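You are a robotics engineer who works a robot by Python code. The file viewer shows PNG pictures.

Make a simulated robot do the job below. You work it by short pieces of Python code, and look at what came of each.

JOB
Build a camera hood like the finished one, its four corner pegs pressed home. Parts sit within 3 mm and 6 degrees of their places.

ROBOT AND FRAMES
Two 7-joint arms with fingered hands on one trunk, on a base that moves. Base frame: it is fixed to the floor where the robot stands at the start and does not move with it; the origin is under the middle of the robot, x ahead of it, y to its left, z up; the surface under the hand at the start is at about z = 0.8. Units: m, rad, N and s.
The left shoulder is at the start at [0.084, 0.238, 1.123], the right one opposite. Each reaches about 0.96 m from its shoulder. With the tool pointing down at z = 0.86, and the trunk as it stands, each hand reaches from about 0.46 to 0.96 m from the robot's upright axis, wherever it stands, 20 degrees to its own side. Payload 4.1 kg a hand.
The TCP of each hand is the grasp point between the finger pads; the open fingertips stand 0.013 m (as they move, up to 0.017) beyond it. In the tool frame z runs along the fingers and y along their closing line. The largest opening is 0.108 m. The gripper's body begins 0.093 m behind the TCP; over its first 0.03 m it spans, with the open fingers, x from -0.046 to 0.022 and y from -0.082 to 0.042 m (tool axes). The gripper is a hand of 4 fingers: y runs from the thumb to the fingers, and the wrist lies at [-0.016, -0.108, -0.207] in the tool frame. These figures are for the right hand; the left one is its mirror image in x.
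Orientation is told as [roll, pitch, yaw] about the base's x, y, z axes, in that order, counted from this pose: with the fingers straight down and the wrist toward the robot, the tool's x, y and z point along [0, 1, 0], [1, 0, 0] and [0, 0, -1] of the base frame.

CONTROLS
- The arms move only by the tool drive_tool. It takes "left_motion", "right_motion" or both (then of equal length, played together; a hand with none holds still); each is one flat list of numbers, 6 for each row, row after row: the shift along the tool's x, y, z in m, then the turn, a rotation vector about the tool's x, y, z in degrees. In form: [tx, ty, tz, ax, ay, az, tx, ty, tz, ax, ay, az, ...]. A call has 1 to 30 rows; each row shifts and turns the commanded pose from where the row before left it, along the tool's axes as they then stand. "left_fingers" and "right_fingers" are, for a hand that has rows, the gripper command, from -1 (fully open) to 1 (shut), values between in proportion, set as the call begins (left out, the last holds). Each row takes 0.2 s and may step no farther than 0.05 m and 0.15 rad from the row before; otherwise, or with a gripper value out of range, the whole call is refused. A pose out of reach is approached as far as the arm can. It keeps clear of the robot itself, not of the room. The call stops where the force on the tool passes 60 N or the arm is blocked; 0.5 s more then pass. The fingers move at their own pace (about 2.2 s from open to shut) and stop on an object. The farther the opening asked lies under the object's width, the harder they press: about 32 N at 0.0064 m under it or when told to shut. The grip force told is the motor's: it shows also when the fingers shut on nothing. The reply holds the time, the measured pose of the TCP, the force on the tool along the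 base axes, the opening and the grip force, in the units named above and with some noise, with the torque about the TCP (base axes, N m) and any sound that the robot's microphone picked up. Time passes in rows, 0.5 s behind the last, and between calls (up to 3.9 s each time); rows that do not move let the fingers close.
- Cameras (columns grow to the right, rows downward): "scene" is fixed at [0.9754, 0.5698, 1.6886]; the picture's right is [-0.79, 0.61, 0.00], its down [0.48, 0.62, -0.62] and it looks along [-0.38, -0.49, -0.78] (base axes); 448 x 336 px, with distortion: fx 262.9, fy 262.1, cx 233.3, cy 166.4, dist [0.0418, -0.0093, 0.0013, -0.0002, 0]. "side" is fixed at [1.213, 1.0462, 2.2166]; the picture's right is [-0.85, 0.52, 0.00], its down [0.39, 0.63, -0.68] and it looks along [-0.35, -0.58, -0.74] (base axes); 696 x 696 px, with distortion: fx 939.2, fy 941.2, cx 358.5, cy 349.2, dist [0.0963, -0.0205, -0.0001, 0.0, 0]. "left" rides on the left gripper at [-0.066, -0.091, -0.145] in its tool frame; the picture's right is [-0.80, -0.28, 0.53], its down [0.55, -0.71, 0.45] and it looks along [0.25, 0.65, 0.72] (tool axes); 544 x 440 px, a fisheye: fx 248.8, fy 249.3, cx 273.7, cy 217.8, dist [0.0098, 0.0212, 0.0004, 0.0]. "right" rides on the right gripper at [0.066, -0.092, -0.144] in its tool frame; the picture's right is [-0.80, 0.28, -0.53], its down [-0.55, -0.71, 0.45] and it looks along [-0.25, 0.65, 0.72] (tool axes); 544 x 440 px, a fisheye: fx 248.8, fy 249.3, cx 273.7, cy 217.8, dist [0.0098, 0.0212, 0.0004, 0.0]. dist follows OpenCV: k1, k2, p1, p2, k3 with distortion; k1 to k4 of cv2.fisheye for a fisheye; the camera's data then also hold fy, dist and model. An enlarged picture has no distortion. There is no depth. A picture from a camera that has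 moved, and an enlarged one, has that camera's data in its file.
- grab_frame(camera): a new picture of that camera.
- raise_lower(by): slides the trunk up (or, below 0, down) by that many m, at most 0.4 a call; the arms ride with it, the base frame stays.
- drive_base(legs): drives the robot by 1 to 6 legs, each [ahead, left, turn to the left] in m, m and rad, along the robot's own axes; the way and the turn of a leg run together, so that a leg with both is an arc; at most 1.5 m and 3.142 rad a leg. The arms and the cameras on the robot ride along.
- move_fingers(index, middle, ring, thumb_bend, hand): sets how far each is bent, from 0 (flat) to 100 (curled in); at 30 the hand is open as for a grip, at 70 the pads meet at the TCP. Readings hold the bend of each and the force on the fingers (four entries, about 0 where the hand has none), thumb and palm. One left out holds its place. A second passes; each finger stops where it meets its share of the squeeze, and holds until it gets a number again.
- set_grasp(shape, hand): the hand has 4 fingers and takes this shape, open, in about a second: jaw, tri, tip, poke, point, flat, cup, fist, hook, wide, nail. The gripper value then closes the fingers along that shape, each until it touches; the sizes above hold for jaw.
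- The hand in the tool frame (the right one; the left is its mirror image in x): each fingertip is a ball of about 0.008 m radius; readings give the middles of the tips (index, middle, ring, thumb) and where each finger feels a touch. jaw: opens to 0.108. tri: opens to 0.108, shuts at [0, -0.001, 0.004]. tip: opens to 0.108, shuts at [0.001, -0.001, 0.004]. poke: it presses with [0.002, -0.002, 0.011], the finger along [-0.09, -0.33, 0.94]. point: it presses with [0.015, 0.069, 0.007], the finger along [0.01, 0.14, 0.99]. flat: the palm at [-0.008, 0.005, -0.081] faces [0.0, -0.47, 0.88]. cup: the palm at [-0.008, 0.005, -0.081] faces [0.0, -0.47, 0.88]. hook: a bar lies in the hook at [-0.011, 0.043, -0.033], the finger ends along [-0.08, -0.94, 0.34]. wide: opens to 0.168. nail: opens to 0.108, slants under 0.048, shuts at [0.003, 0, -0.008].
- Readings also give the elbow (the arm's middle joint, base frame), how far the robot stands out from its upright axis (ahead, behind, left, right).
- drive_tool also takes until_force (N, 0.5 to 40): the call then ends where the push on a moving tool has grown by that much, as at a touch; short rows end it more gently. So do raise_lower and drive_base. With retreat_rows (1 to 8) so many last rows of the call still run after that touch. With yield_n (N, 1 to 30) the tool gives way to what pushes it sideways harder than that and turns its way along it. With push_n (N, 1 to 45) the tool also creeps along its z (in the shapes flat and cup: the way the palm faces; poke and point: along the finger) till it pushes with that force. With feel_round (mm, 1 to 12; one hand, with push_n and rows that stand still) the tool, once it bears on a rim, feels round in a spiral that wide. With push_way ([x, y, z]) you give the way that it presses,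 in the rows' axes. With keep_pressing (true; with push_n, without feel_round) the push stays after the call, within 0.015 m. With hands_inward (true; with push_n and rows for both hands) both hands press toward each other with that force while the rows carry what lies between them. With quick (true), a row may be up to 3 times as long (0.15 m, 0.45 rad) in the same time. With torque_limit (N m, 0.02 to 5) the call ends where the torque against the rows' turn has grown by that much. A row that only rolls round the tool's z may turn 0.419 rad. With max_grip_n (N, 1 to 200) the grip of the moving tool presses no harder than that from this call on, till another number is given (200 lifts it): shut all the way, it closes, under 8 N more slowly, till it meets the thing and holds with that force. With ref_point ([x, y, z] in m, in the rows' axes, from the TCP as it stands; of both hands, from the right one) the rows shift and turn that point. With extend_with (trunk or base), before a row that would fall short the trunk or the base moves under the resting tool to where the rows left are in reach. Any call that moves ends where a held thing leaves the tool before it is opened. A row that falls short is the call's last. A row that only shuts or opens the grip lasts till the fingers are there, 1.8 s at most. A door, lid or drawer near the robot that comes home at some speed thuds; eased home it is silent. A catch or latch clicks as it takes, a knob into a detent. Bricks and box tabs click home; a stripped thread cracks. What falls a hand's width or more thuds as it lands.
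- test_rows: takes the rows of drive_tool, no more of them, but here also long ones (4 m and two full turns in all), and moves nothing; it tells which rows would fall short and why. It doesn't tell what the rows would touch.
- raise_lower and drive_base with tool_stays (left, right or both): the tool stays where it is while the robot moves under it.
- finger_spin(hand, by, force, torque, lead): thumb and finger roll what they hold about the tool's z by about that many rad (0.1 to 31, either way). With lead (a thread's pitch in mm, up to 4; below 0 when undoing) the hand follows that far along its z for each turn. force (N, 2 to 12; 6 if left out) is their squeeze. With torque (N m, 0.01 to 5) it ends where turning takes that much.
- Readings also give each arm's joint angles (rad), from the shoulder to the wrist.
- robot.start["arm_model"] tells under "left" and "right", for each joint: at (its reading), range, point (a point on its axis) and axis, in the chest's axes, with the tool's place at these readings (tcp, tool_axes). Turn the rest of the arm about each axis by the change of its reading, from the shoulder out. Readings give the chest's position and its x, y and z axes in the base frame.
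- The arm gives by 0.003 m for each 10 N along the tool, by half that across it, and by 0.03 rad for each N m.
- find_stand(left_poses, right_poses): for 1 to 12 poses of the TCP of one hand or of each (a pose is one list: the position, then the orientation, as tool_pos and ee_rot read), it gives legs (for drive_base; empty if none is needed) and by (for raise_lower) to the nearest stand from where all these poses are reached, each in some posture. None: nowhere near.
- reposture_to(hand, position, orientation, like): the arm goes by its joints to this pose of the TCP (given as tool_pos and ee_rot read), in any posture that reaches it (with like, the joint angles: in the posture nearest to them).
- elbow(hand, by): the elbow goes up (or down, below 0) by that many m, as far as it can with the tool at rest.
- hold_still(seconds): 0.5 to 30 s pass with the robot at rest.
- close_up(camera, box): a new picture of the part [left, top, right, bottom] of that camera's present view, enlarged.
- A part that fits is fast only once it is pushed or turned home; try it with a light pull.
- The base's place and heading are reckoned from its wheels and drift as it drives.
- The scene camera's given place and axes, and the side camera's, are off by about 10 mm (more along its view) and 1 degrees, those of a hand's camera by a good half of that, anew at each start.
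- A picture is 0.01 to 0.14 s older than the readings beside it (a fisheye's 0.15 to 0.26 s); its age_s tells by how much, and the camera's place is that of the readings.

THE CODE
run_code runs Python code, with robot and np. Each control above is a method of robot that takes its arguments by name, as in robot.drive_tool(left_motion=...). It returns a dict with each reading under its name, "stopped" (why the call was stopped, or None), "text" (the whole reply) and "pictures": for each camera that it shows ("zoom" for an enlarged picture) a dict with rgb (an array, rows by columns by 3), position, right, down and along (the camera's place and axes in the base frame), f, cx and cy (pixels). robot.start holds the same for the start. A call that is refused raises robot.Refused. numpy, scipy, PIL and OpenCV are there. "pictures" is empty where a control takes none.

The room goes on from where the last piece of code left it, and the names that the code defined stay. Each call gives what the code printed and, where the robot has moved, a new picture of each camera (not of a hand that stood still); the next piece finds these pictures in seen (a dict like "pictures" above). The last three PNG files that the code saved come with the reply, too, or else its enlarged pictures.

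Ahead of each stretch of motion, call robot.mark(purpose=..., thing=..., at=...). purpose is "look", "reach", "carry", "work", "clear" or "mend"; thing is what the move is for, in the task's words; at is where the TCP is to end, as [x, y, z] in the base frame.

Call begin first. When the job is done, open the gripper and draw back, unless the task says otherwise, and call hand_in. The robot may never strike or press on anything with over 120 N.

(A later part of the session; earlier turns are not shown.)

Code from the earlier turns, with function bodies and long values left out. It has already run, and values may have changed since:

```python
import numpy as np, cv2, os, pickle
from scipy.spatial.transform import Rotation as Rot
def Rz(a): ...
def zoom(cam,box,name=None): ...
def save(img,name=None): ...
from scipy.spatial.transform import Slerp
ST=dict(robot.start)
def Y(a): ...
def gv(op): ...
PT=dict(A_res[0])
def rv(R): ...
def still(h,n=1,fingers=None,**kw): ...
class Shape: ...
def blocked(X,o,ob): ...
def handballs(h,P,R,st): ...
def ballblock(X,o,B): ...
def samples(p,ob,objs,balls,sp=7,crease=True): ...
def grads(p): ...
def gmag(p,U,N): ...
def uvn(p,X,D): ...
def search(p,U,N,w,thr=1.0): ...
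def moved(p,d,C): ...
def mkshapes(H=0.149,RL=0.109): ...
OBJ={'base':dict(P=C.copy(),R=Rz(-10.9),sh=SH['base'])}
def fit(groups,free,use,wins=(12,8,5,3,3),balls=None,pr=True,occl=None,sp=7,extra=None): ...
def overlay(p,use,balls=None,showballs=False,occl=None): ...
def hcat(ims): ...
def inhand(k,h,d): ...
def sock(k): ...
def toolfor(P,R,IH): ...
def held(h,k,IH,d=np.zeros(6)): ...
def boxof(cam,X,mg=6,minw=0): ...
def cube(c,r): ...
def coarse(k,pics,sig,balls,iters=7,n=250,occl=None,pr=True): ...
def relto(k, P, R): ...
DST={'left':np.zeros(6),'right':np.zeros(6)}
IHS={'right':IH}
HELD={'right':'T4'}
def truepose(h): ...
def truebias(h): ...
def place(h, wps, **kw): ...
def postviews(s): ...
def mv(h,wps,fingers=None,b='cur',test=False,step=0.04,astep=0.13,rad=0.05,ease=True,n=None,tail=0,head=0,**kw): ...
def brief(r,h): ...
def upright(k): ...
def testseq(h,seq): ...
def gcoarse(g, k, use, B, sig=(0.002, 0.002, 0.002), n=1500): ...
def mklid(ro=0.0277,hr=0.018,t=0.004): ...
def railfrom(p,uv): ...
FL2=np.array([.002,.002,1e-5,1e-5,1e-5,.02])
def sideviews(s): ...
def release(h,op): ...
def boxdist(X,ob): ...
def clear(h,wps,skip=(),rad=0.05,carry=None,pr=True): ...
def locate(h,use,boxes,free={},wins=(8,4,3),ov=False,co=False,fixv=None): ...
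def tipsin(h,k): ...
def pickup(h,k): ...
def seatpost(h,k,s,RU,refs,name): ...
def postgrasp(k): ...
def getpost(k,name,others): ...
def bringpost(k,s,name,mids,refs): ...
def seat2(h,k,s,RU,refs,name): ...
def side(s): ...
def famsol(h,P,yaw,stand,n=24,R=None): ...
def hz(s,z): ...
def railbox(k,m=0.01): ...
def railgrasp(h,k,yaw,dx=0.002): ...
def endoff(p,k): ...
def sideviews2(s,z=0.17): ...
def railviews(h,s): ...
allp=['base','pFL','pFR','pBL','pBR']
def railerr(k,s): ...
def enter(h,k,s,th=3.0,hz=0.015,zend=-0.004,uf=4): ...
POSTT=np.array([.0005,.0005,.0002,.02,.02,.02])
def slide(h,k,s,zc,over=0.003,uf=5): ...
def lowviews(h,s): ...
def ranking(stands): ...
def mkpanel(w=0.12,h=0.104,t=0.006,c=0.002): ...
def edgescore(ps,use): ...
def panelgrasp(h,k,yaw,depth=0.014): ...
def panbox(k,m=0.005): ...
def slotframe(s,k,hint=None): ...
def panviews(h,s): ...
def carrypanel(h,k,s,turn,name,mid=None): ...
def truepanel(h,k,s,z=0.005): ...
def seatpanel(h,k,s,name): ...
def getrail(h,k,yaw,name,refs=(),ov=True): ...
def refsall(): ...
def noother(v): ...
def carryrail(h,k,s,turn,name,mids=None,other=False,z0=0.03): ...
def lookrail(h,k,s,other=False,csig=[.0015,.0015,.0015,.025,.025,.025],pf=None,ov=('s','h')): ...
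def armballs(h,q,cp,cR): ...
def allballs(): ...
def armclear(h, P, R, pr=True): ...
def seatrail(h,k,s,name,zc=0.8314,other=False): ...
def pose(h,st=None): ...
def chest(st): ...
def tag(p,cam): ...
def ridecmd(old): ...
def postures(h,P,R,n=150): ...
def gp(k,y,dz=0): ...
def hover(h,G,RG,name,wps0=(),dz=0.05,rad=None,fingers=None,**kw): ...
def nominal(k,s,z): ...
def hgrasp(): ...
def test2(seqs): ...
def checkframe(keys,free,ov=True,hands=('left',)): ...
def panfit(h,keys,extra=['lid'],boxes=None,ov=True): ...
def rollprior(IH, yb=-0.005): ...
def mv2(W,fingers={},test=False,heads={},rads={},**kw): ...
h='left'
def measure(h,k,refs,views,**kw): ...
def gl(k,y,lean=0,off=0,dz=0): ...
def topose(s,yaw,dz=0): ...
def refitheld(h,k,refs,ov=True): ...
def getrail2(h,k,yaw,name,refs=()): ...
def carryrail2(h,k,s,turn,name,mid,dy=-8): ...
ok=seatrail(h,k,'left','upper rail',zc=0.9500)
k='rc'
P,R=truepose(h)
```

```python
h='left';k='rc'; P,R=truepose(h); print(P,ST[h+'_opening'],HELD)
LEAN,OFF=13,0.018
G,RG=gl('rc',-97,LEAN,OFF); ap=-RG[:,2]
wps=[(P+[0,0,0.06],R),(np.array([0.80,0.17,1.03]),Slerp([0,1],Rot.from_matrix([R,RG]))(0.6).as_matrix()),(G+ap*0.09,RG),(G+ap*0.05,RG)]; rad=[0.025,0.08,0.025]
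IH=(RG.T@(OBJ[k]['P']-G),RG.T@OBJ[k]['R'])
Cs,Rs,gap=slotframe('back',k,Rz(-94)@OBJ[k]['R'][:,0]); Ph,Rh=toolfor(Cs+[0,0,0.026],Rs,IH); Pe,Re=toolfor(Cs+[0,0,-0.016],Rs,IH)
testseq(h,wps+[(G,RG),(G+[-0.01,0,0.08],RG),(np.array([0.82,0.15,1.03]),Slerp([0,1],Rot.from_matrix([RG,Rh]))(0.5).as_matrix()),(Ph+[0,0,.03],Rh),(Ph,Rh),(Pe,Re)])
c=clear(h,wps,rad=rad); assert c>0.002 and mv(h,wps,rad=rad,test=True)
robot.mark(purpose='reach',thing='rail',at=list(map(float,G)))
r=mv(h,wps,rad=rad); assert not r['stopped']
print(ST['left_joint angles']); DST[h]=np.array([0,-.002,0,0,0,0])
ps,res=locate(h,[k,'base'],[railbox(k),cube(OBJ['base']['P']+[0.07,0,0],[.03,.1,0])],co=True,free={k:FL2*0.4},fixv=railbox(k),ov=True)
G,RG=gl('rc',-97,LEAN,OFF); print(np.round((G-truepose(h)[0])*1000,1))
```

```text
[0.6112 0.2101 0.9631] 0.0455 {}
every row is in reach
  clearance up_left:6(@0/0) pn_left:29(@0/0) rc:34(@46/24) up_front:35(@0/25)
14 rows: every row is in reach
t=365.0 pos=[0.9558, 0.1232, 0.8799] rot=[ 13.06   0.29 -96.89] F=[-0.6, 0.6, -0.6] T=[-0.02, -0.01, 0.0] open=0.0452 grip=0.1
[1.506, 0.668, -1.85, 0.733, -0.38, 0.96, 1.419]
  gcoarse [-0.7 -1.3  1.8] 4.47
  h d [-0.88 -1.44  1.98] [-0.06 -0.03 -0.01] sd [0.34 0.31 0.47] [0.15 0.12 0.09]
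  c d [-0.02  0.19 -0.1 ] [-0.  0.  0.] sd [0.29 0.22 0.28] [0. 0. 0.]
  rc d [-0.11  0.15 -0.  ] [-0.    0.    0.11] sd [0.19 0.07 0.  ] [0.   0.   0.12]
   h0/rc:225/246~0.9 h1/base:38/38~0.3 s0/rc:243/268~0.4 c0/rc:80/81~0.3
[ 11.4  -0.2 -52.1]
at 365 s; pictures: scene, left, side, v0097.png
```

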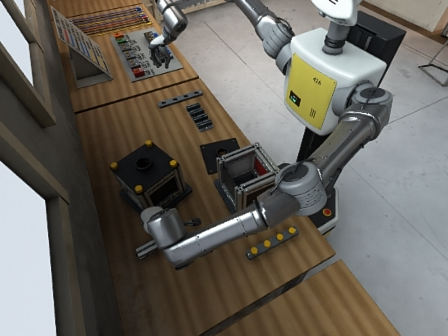

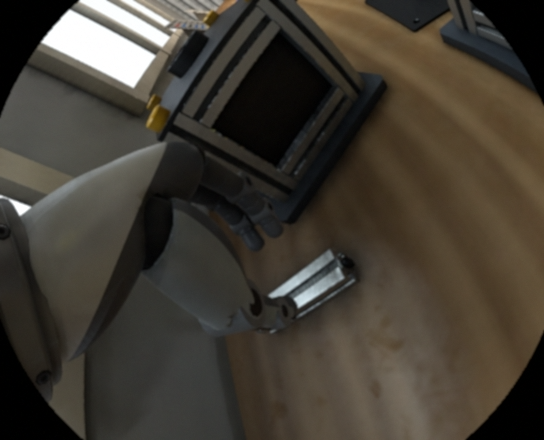

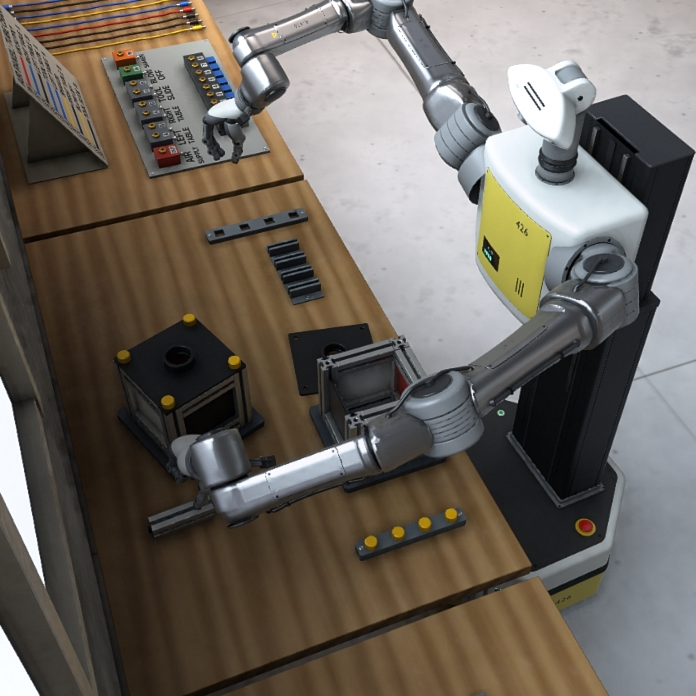

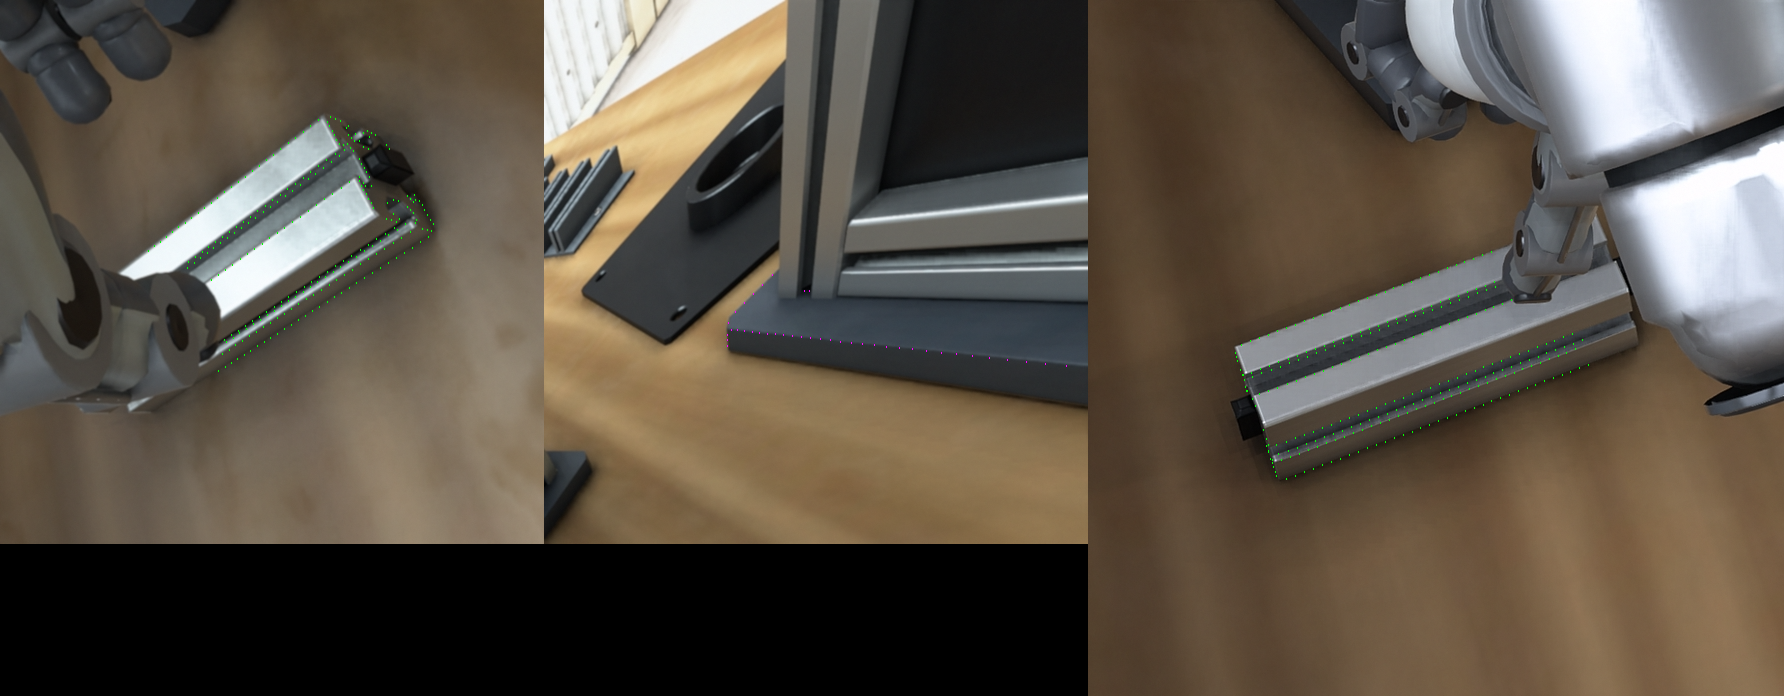

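```python
G=G+[0,0,0.0015]; ap=-RG[:,2]; wps=[(G+ap*0.022,RG),(G,RG)]
clear(h,wps,rad=0.008,skip=(k,)); assert mv(h,wps,step=0.018,rad=0.008,test=True)
robot.mark(purpose='reach',thing='rail',at=list(map(float,G)))
r=mv(h,wps,step=0.018,rad=0.008); assert not r['stopped']
off=G-truepose(h)[0]; print('  off',np.round(off*1000,1),ST['left_joint angles']); assert abs(off[2])<0.003
still(h,4,fingers=1,max_grip_n=16)
refitheld(h,k,[]); print(ST[h+'_finger forces'])
```

```text
clearance table:13(@5/24) model:40(@5/29) pBL:152(@0/85) pn_back:177(@2/85)
5 rows: every row is in reach
t=366.9 pos=[0.9672, 0.1231, 0.8294] rot=[ 13.12   0.29 -96.89] F=[0.5, 0.1, 0.9] T=[0.01, 0.0, 0.01] open=0.0452 grip=0.1
  off [-0.  -0.1 -0.1] [1.421, 0.572, -1.847, 0.565, -0.346, 0.99, 1.333]
t=368.8 pos=[0.9674, 0.1231, 0.8292] rot=[ 13.12   0.29 -96.89] F=[0.0, 0.6, 0.5] T=[0.01, -0.02, 0.0] open=0.0241 grip=16.1 left_mean force: [0.06, -0.02, 0.08] left_touch: [[-0.009, 0.0127, 0.0041], [0.0102, 0.0135, 0.0041], -, [0.0011, -0.017, 0.0029]]
  coarse rc [0.  0.4 0. ] [-0.3  0.6  0.6] score 4.39
[[27.9, 21.0, 6.7], [9.0, 20.1, 12.0], [18.2, -20.5, 11.3]] [-0.6 -1.   1.2]
[7.1, 7.5, 0.1, 0.0, 14.6, 0.1]
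at 369 s; pictures: scene, left, side, v0098.png
```

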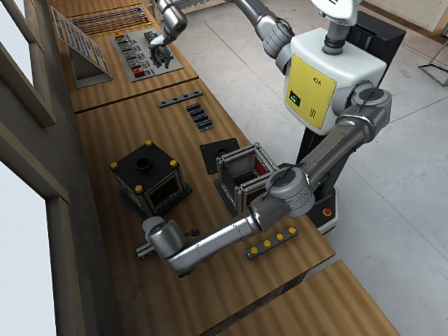

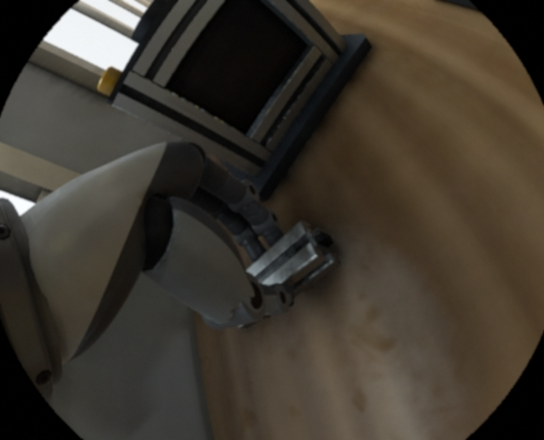

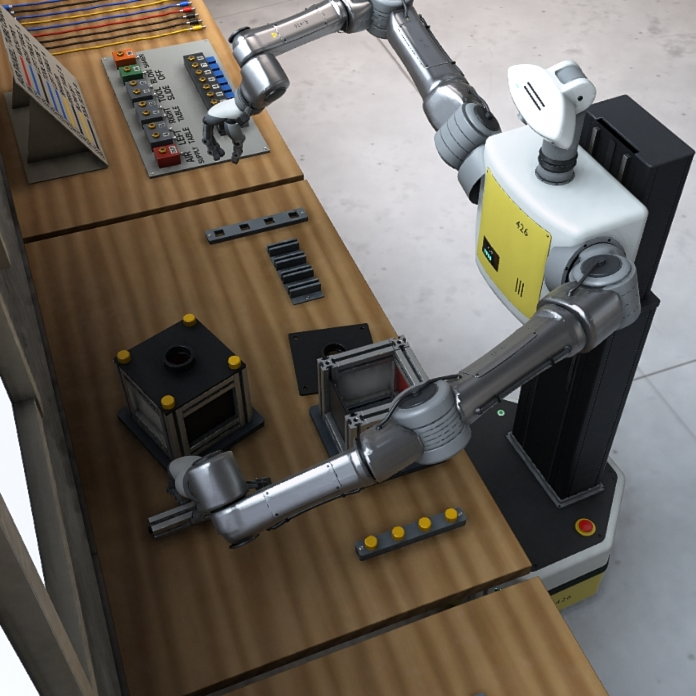

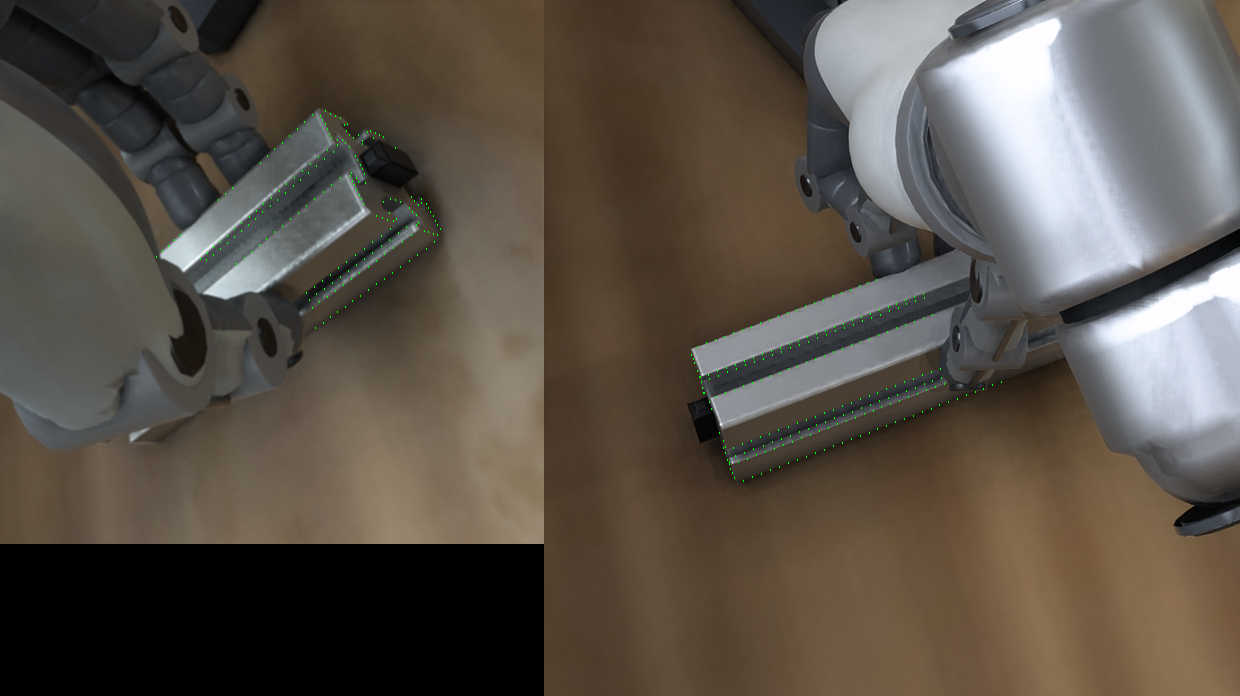

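```python
P,R=truepose(h); s='back'
Cs,Rs,gap=slotframe(s,k,Rz(-94)@OBJ[k]['R'][:,0]); Ph,Rh=toolfor(Cs+[0,0,0.028],Rs,IHS[h])
sl=lambda t: Slerp([0,1],Rot.from_matrix([R,Rh]))(t).as_matrix()
wps=[(P+[-0.012,0.003,0.09],R),(np.array([0.83,0.16,1.04]),sl(0.45)),(Ph+[0,0,0.035],Rh),(Ph,Rh)]; rad=[0.04,0.06,0.02]
c=clear(h,wps,rad=rad,carry=k); assert c>0.002 and mv(h,wps,test=True,rad=rad)
robot.mark(purpose='carry',thing='upper rail',at=list(map(float,Ph)))
r=mv(h,wps,rad=rad); assert not r['stopped']
DST[h]=np.array([-.001,0,-.0005,0,0,0])
lookrail(h,k,s,False,csig=[.0015,.0015,.0015,.04,.03,.025])
```

```text
clearance table:9(@0/87) pBL:13(@54/191) pBR:13(@54/87) up_right:13(@54/187)
18 rows: every row is in reach
t=373.7 pos=[0.6665, 0.1519, 1.0035] rot=[ 13.75   0.69 169.02] F=[0.1, -0.1, -1.1] T=[0.01, 0.0, 0.02] open=0.0232 grip=16.0 left_touch: [[-0.0102, 0.0131, 0.0037], [0.0098, 0.0127, 0.0035], -, [0.0019, -0.0167, 0.0023]]
  coarse rc [ 0.1 -0.  -0.9] [ 2.  -0.8  0.2] score 4.89
  station [-1.6 -1.7 -0.4] [-0.18  0.1  -0.08] inhand [ 0.0153 -0.002   0.0181]
[[28.3, 20.0, 6.7], [9.1, 20.6, 12.0], [18.4, -20.3, 10.7]]
  rc: along 0.43 across 2.03 up 23.85 | roll -1.31 pitch -2.39 yaw -0.56 | gap 110.44
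at 374 s; pictures: scene, left, side, v0099.png
```

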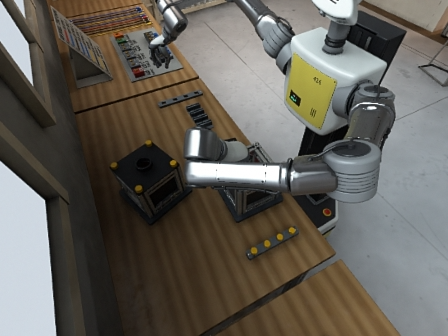

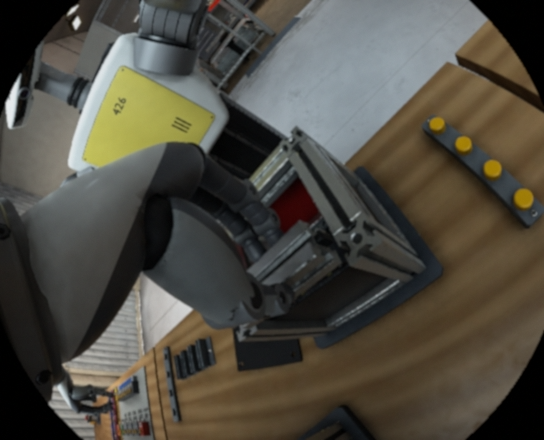

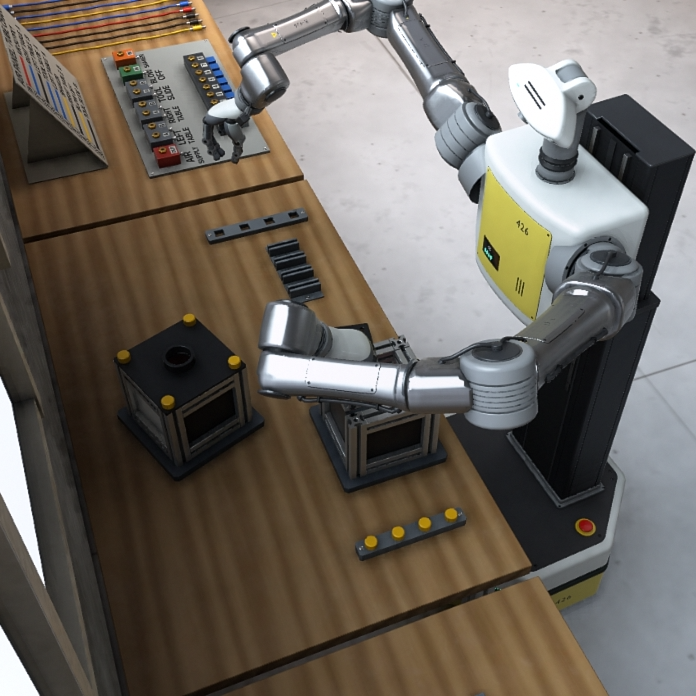

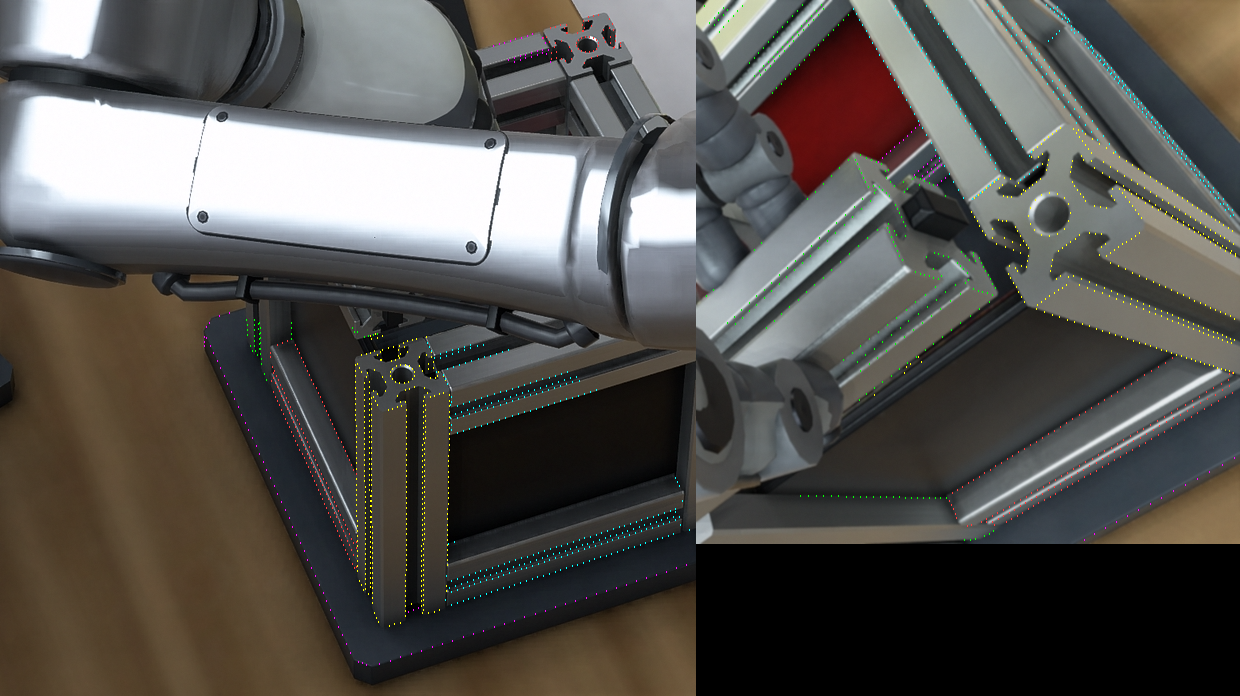

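```python
lookrail(h,k,s,ov=None,csig=[.001,.001,.001,.02,.02,.02])
ok=seatrail(h,k,s,'upper rail',zc=0.9500); print(ok, OBJ[k]['P'])
```

```text
coarse rc [-0.5  0.  -0.4] [0.1 0.7 0.2] score 4.89
  station [-1.4 -1.7 -0.2] [-0.18  0.09 -0.09] inhand [ 0.0154 -0.0019  0.0182]
[[28.4, 19.9, 6.8], [9.2, 20.5, 12.0], [18.4, -20.4, 10.8]]
  rc: along 0.41 across 2.02 up 23.85 | roll -1.28 pitch -2.42 yaw -0.54 | gap 110.40
  arm clearance [('pBL', 121), ('up_left', 135)] q [ 1.66  0.92 -1.74  1.49 -0.66  1.61  0.56]
  rc: along 0.41 across 2.02 up 23.85 | roll -1.28 pitch -2.42 yaw -0.54 | gap 110.40
t=376.4 pos=[0.6699, 0.1515, 0.9759] rot=[ 16.33  -0.57 169.42] F=[-0.8, -0.4, -0.2] T=[-0.01, 0.02, 0.0] open=0.0232 grip=15.7 left_touch: [[-0.0093, 0.0127, 0.0035], [0.0092, 0.0128, 0.0037], -, [0.0008, -0.0174, 0.0027]]
  coarse rc [0.5 0.2 0.3] [-0.2 -0.7 -0.4] score 4.67
  station [-2.1 -1.6 -1.2] [-0.06 -0.16 -0.18] inhand [ 0.0153 -0.002   0.018 ]
[[28.2, 20.1, 6.8], [9.5, 19.7, 12.2], [18.3, -20.3, 10.6]]
  rc: along 0.32 across -0.21 up -3.74 | roll -0.60 pitch 0.26 yaw -0.02 | gap 110.61
  clearance up_left:11(@1/29) pn_back:13(@1/24) pBL:15(@1/29) pn_left:33(@1/26)
t=377.5 pos=[0.6697, 0.1505, 0.9616] rot=[ 15.99  -0.97 169.88] F=[0.3, 1.0, 3.5] T=[-0.01, -0.06, -0.02] open=0.0232 grip=15.6 left_touch: [[-0.0099, 0.0128, 0.0047], [0.0094, 0.0141, 0.0039], -, [0.0013, -0.0175, 0.0032]]
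  coarse rc [1.  0.8 1. ] [ 0.4  0.8 -0.4] score 4.79
  station [-2.2 -0.6 -0.1] [-0.11 -0.13 -0.13] inhand [ 0.0152 -0.0021  0.0176]
  rc: along 0.52 across -0.14 up -16.61 | roll -0.14 pitch -0.10 yaw -0.05 | gap 110.80
[[28.0, 20.2, 6.4], [9.2, 19.8, 11.8], [18.2, -20.2, 10.1]]
False [0.6676 0.1311 0.9488]
at 377 s; pictures: scene, left, side, v0100.png
```

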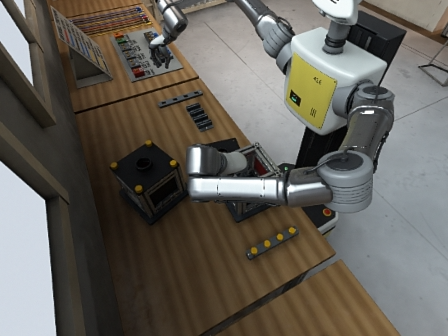

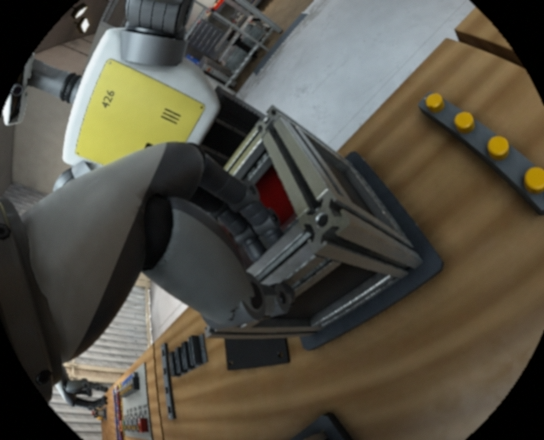

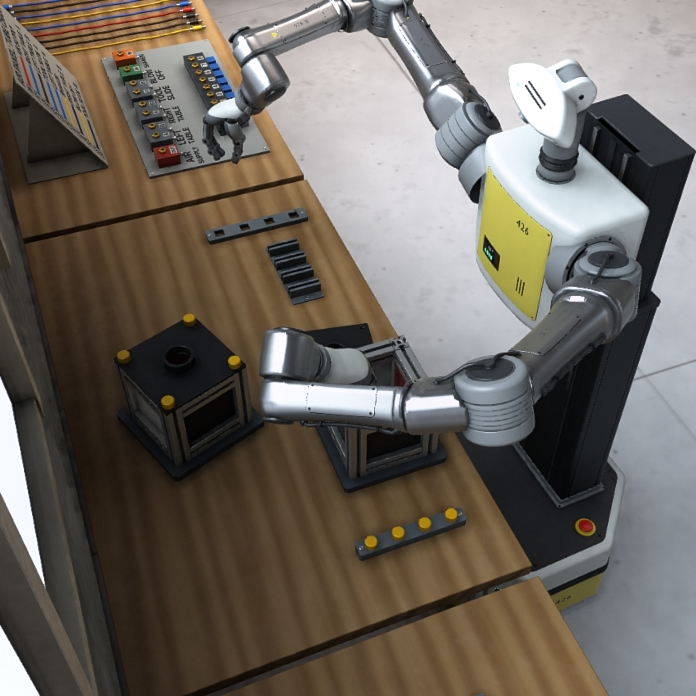

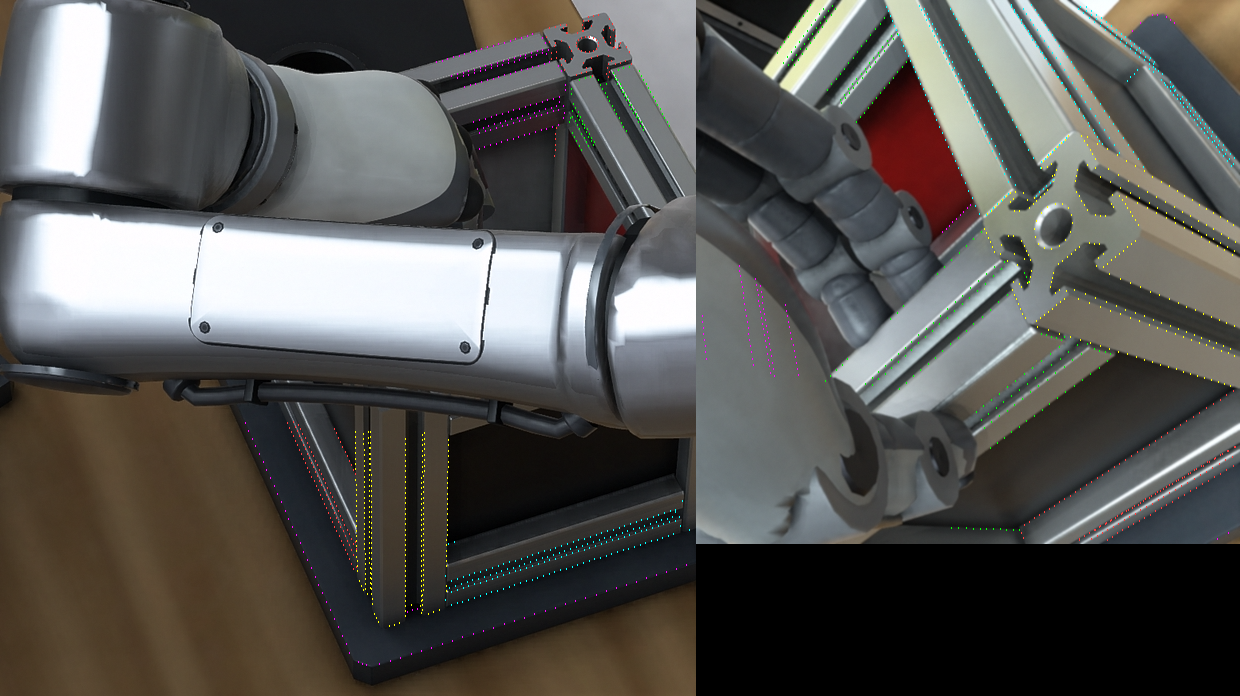

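```python
robot.mark(purpose='clear',thing='upper rail',at=list(map(float,truepose(h)[0]+[0,0,0.05])))
assert release(h,0.044)
HELD.pop(h); OBJ['up_back']=OBJ.pop(k)
Lc=OBJ['lid']['P']; Fc=OBJ['base']['P']
PR,RR=truepose('right')
for y in [-100,-80,-66,-50,-35,-20,-10,0,15,30]:
    G=Lc+[0,0,0.017]; print(y,end=' ')
    clear('right',[(G+[0,-0.03,0.16],Y(y)),(G+[0,0,0.05],Y(y)),(G,Y(y))],skip=('lid',),rad=0.02)
    armclear('right',G,Y(y))
    testseq('right',[(G+[0,0,0.15],Y(y)),(G,Y(y)),(G+[0,-0.02,0.19],Y(y))])
print(OBJ['lid']['sh'].pr[0][1:3],[ (p[1],p[2],np.abs(p[0]).max()) for p in OBJ['lid']['sh'].pr])
print([ (p[1],p[2],p[0].min(0),p[0].max(0)) for p in OBJ['pegbar']['sh'].pr]); print(PT)
```

```text
t=379.3 pos=[0.6699, 0.1509, 0.9614] rot=[ 15.99  -1.2  169.94] F=[0.0, -1.0, 0.5] T=[0.02, -0.02, 0.01] open=0.0436 grip=0.0 left_mean force: [-0.12, 0.27, 0.25]
  released True [0.1, 0.0, 0.0, 0.1, 0.0, 0.0]
-100   clearance up_right:0(@60/84) table:9(@60/24) pBR:9(@60/85) pFR:12(@60/84)
  arm clearance [('up_right', 9), ('pBR', 11)] q [ 1.75  0.52 -1.89  1.86 -1.44  1.6   0.07]
every row is in reach
-80   clearance up_right:-7(@60/85) pBR:2(@60/85) pFR:4(@60/84) table:9(@60/24)
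  arm clearance [('up_right', 17), ('pFR', 18)] q [ 1.77  0.52 -1.88  1.98 -1.62  1.6  -0.1 ]
every row is in reach
-66   clearance up_right:-10(@60/85) table:9(@60/24) pFR:13(@60/84) pn_right:16(@60/85)
  arm clearance [('up_right', 26), ('pFR', 27)] q [ 1.78  0.53 -1.88  2.07 -1.75  1.58 -0.23]
every row is in reach
-50   clearance up_right:-7(@60/85) table:9(@60/24) pFR:10(@60/85) pn_right:18(@60/85)
  arm clearance [('up_right', 36), ('pFR', 37)] q [ 1.79  0.56 -1.88  2.17 -1.91  1.55 -0.38]
every row is in reach
-35   clearance up_right:3(@60/85) pFR:3(@60/85) table:9(@60/24) pn_right:26(@60/85)
  arm clearance [('up_right', 51), ('pFR', 51)] q [ 1.8   0.6  -1.89  2.26 -2.07  1.5  -0.54]
every row is in reach
-20   clearance table:9(@60/24) pFR:22(@60/85) up_right:28(@60/85) pn_right:44(@60/85)
  arm clearance [('pFR', 71), ('up_right', 71)] q [ 1.8   0.66 -1.91  2.33 -2.22  1.42 -0.72]
every row is in reach
-10   clearance table:9(@61/24) pFR:38(@61/85) up_right:48(@61/85) pn_right:62(@61/85)
  arm clearance [('pFR', 86), ('up_right', 87)] q [ 1.8   0.72 -1.92  2.37 -2.32  1.34 -0.86]
every row is in reach
0   clearance table:9(@61/24) pFR:57(@61/85) up_right:69(@61/85) pn_right:81(@61/85)
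  arm clearance [('pFR', 100), ('up_right', 100)] q [ 1.85  0.75 -1.99  2.4  -2.41  1.21 -0.95]
every row is in reach
15   clearance table:9(@61/24) base:82(@61/29) pFR:88(@61/85) lo_right:93(@61/35)
  arm clearance [('lid', 118), ('up_right', 129)] q [ 1.67  0.94 -1.83  2.41 -2.46  1.1  -1.38]
every row is in reach
30   clearance table:9(@61/24) base:78(@61/31) lo_right:86(@61/35) up_right:87(@56/35)
  arm clearance [('lid', 119), ('up_right', 143)] q [ 1.8   0.96 -2.    2.38 -2.54  0.8  -1.5 ]
every row is in reach
(-0.004, 0) [(-0.004, 0, np.float64(0.085)), (0, 0.018, np.float64(0.0277))]
[(0, 0.027, array([-0.1  , -0.015]), array([0.1  , 0.015]))]
{'BL': array([0.6807, 0.1992, 0.8163]), 'BR': array([0.6542, 0.0613, 0.8164]), 'FL': array([0.5429, 0.2258, 0.8163]), 'FR': array([0.5158, 0.0876, 0.8164]), 'G1': array([ 0.6943, -0.4494,  0.8318]), 'G2': array([ 0.6663, -0.4432,  0.8318]), 'G3': array([ 0.6883, -0.3362,  0.8318]), 'G4': array([ 0.7168, -0.3424,  0.8319]), 'H1': array([ 0.4358, -0.1687,  0.8062]), 'H2': array([ 0.4865, -0.0382,  0.8062]), 'H3': array([ 0.6172, -0.0887,  0.8062]), 'H4': array([ 0.5662, -0.2202,  0.8062]), 'M1': array([ 0.8204, -0.157 ,  0.9814]), 'M2': array([ 0.7983, -0.0186,  0.9814]), 'M3': array([0.9374, 0.0038, 0.9815]), 'M4': array([ 0.9598, -0.1345,  0.9814]), 'P1': array([0.5928, 0.3719, 0.8289]), 'P2': array([0.6417, 0.3626, 0.8288]), 'P3': array([0.6908, 0.3534, 0.8289]), 'P4': array([0.74  , 0.3439, 0.8289]), 'T1': array([ 0.4126, -0.5002,  0.9638]), 'T2': array([ 0.4716, -0.511 ,  0.9638]), 'T3': array([ 0.5307, -0.5223,  0.9638]), 'T4': array([ 0.5895, -0.5336,  0.9637]), 'W1': array([0.5749, 0.3753, 0.82  ]), 'W2': array([0.758 , 0.3408, 0.8196]), 'W3': array([ 0.521 , -0.2504,  0.8063]), 'W4': array([ 0.6128, -0.5381,  0.8162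])}
at 379 s; pictures: scene, left, side
```

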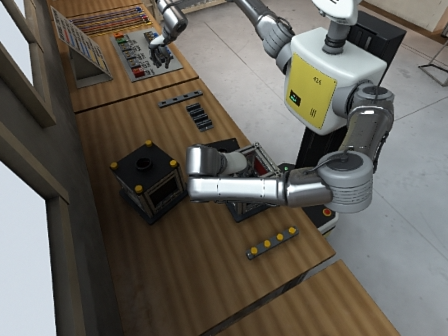

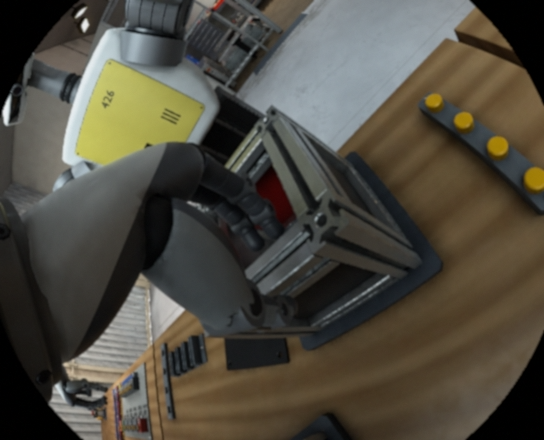

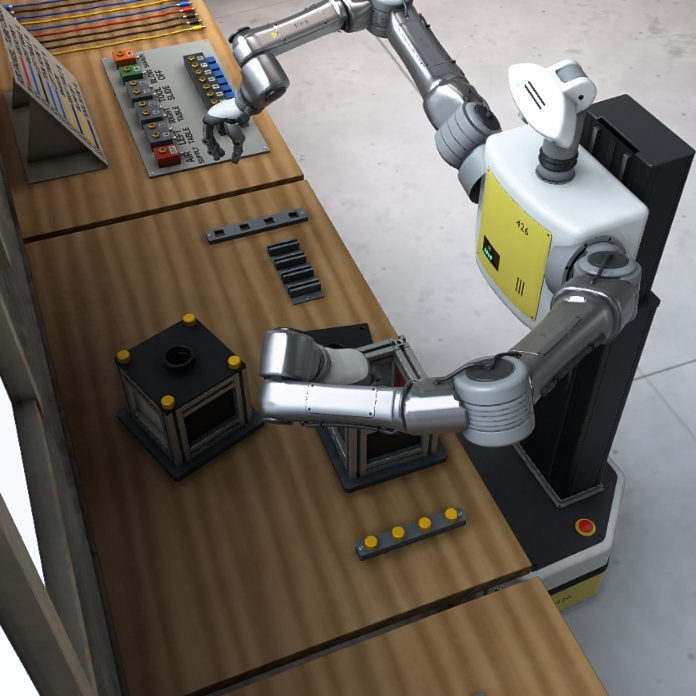

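```python
PL,RL=truepose('left'); PR,RR=truepose('right')
LY=-10; G=Lc+[0,0,0.0175]; RG=Y(LY)
GP=PT['P4']+[0,0,0.0]; 
Wl=[(PL+[0,0,0.06],RL),(np.array([0.715,0.28,1.03]),Y(-135)),(GP+[0,0,0.11],Y(-101)),(GP+[0,0,0.055],Y(-101))]; rl=[0.025,0.05,0.03]
Wr=[(np.array([0.56,-0.2,0.97]),Y(-18)),(G+[0,0,0.09],RG),(G+[0,0,0.05],RG)]; rr=[0.08,0.03]
clear('left',Wl,rad=rl); clear('right',Wr,rad=rr)
t=mv2({'right':Wr,'left':Wl},test=True,heads={'right':2},rads={'right':rr,'left':rl})
Gt=np.r_[Fc[:2],0.9694+0.0175]
test2({'left':[Wl[0],Wl[1],Wl[2],Wl[3],Wl[3],Wl[3],Wl[3]],'right':[Wr[0],Wr[2],(G,RG),(G+[0,-0.01,0.2],RG),(Gt+[0,-0.05,0.04],Y(0.6)),(Gt+[0,0,0.02],Y(0.6)),(Gt,Y(0.6))]})
```

```text
clearance up_back:5(@0/0) up_left:15(@0/28) pBL:24(@0/25) pn_back:28(@0/0)
  clearance lid:37(@52/24) table:59(@52/24) pFR:62(@52/85) up_right:70(@52/85)
17 ['every row is in reach']
['every row is in reach']
at 379 s; pictures: scene, side
```

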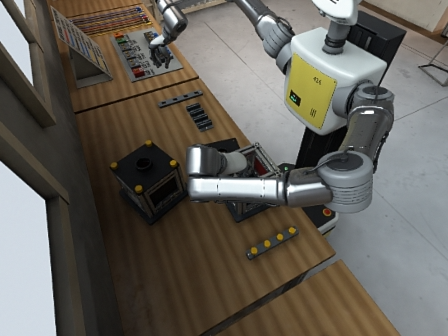

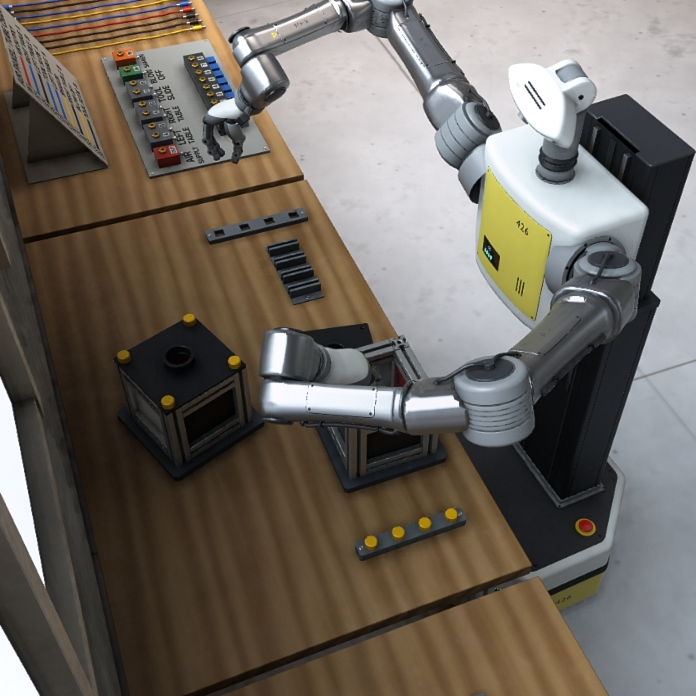

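```python
robot.mark(purpose='reach',thing='lid',at=list(map(float,G)))
r=mv2({'right':Wr,'left':Wl},fingers={'right':gv(0.072)},heads={'right':2},rads={'right':rr,'left':rl}); assert not r['stopped']
print(ST['right_fingertips'],ST['left_fingertips'])
DST['left']=np.array([-.001,-.001,0,0,0,0]); DST['right']=np.array([-.001,-.001,0,0,0,0])
ups=['up_front','up_left','up_back','up_right']
ps=checkframe(refsall(),{**{q:np.array([.001,.001,.001,.01,.01,.01]) for q in ups},**{q:POSTT for q in allp[1:]}},ov=True,hands=('left',))
for q in allp[1:]: print(q,np.round(OBJ['base']['R'].T@(OBJ[q]['P']+OBJ[q]['R'][:,2]*0.149-OBJ['base']['P'])*1000,1))
```

```text
t=384.1 pos=[0.5663, -0.0676, 0.8779] rot=[-0.11 -0.11 -9.85] F=[-0.1, 0.1, -0.7] T=[0.01, 0.03, -0.01] open=0.0741 grip=0.1
t=384.1 pos=[0.7415, 0.343, 0.8859] rot=[  -0.29   -0.11 -100.78] F=[0.2, -0.4, 0.6] T=[-0.02, 0.02, 0.01] open=0.0437 grip=0.0
[[0.0104, 0.0423, 0.0041], [-0.0095, 0.0425, 0.0039], [-0.0268, -0.0082, -0.0595], [-0.005, -0.0444, 0.0028]] [[-0.0095, 0.0312, 0.0048], [0.0099, 0.0303, 0.0045], [0.0273, -0.0068, -0.0598], [0.0028, -0.0305, 0.0032]]
   up_front [-70.    0.7 133.7] [ 0.8 -0.5 -0.5]
   up_left [ -0.1  70.7 134. ] [ 0.1  0.1 -0.2]
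   up_back [ 70.7   0.7 133.5] [ 0.2 -0.  -0.1]
   up_right [ -0.3 -70.7 133.4] [ 0.3 -0.1  0.5]
   pFL [-70.1  70.7   0.6] [-0.2  0.   0.3]
   pFR [-70.2 -69.5   0.1] [ 0.3 -0.2 -0.2]
   pBL [70.2 70.4  0.2] [-0.2  0.   0.1]
   pBR [ 70.2 -70.1   0.3] [-0.  -0.   0.7]
pFL [-70.   71.2 149.6]
pFR [-70.7 -70.3 149.1]
pBL [ 70.2  70.8 149.2]
pBR [ 70.2 -70.  149.3]
at 384 s; pictures: scene, right, left, side, v0101.png
```

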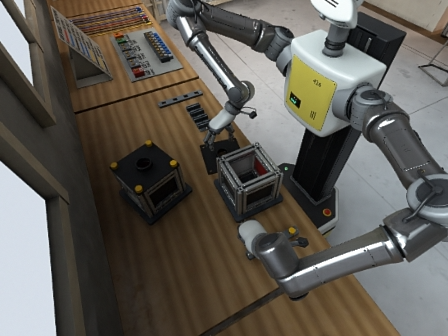

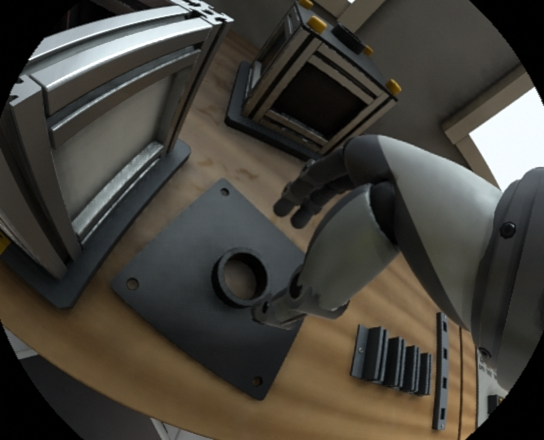

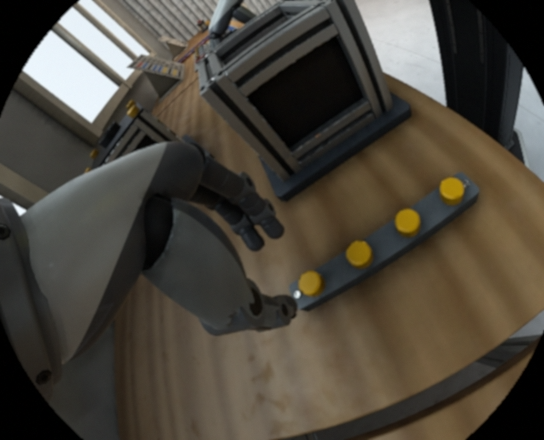

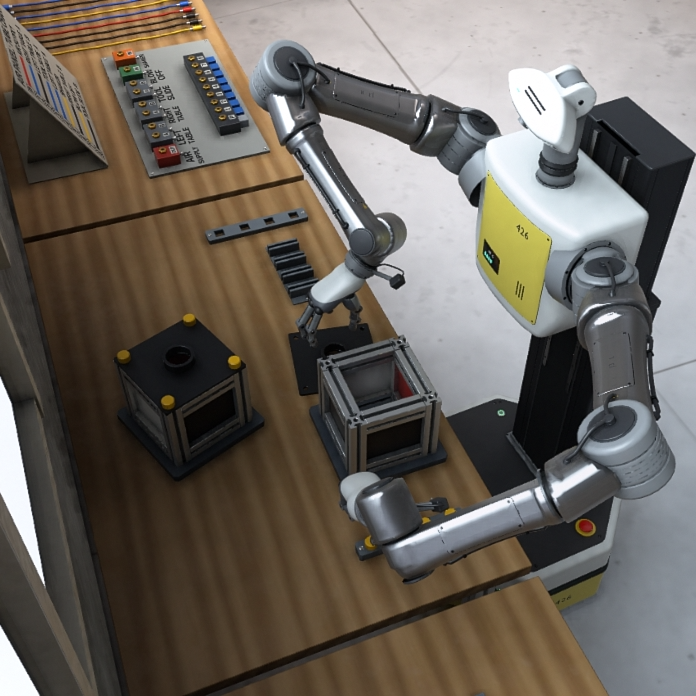

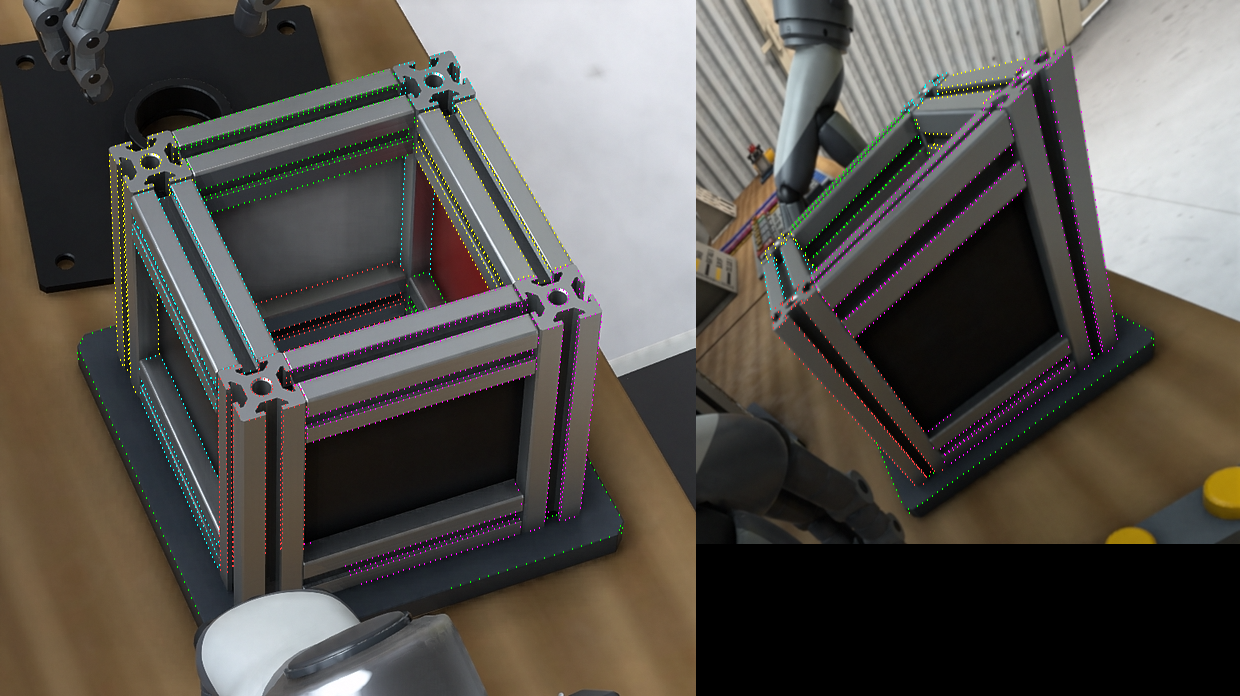

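```python
h='right';k='lid'
lb=lambda: cube([0,0,0],[.088,.088,0.003])@OBJ['lid']['R'].T+OBJ['lid']['P']
ps,res=locate(h,['lid','base','pFR','pBR','lo_right','up_right'],[lb(),cube(OBJ['lid']['P']+[0,0,.01],.035),np.vstack([cube(OBJ['pFR']['P'],.02),cube(OBJ['pBR']['P']+[0,0,0.13],.02)])],co=True,free={k:FL2*0.4},fixv=lb(),ov=False)
print(np.round(DST[h][:3]*1000,1),OBJ[k]['P'],rv(OBJ[k]['R']))
B=allballs()
save(hcat([overlay(p,['lid'],B) for p in ps['h'][:2]]+[zoom('side',boxof('side',cube([0.879,-0.0766,0.97],[.09,.09,.01])))['rgb']]))
```

```text
gcoarse [-2.  -0.5 -0.9] 4.80
[-2.2 -0.8 -0.9] [ 0.5624 -0.0678  0.8062] [  0.0001   0.     -21.4689]
at 384 s; pictures: v0102.png
```

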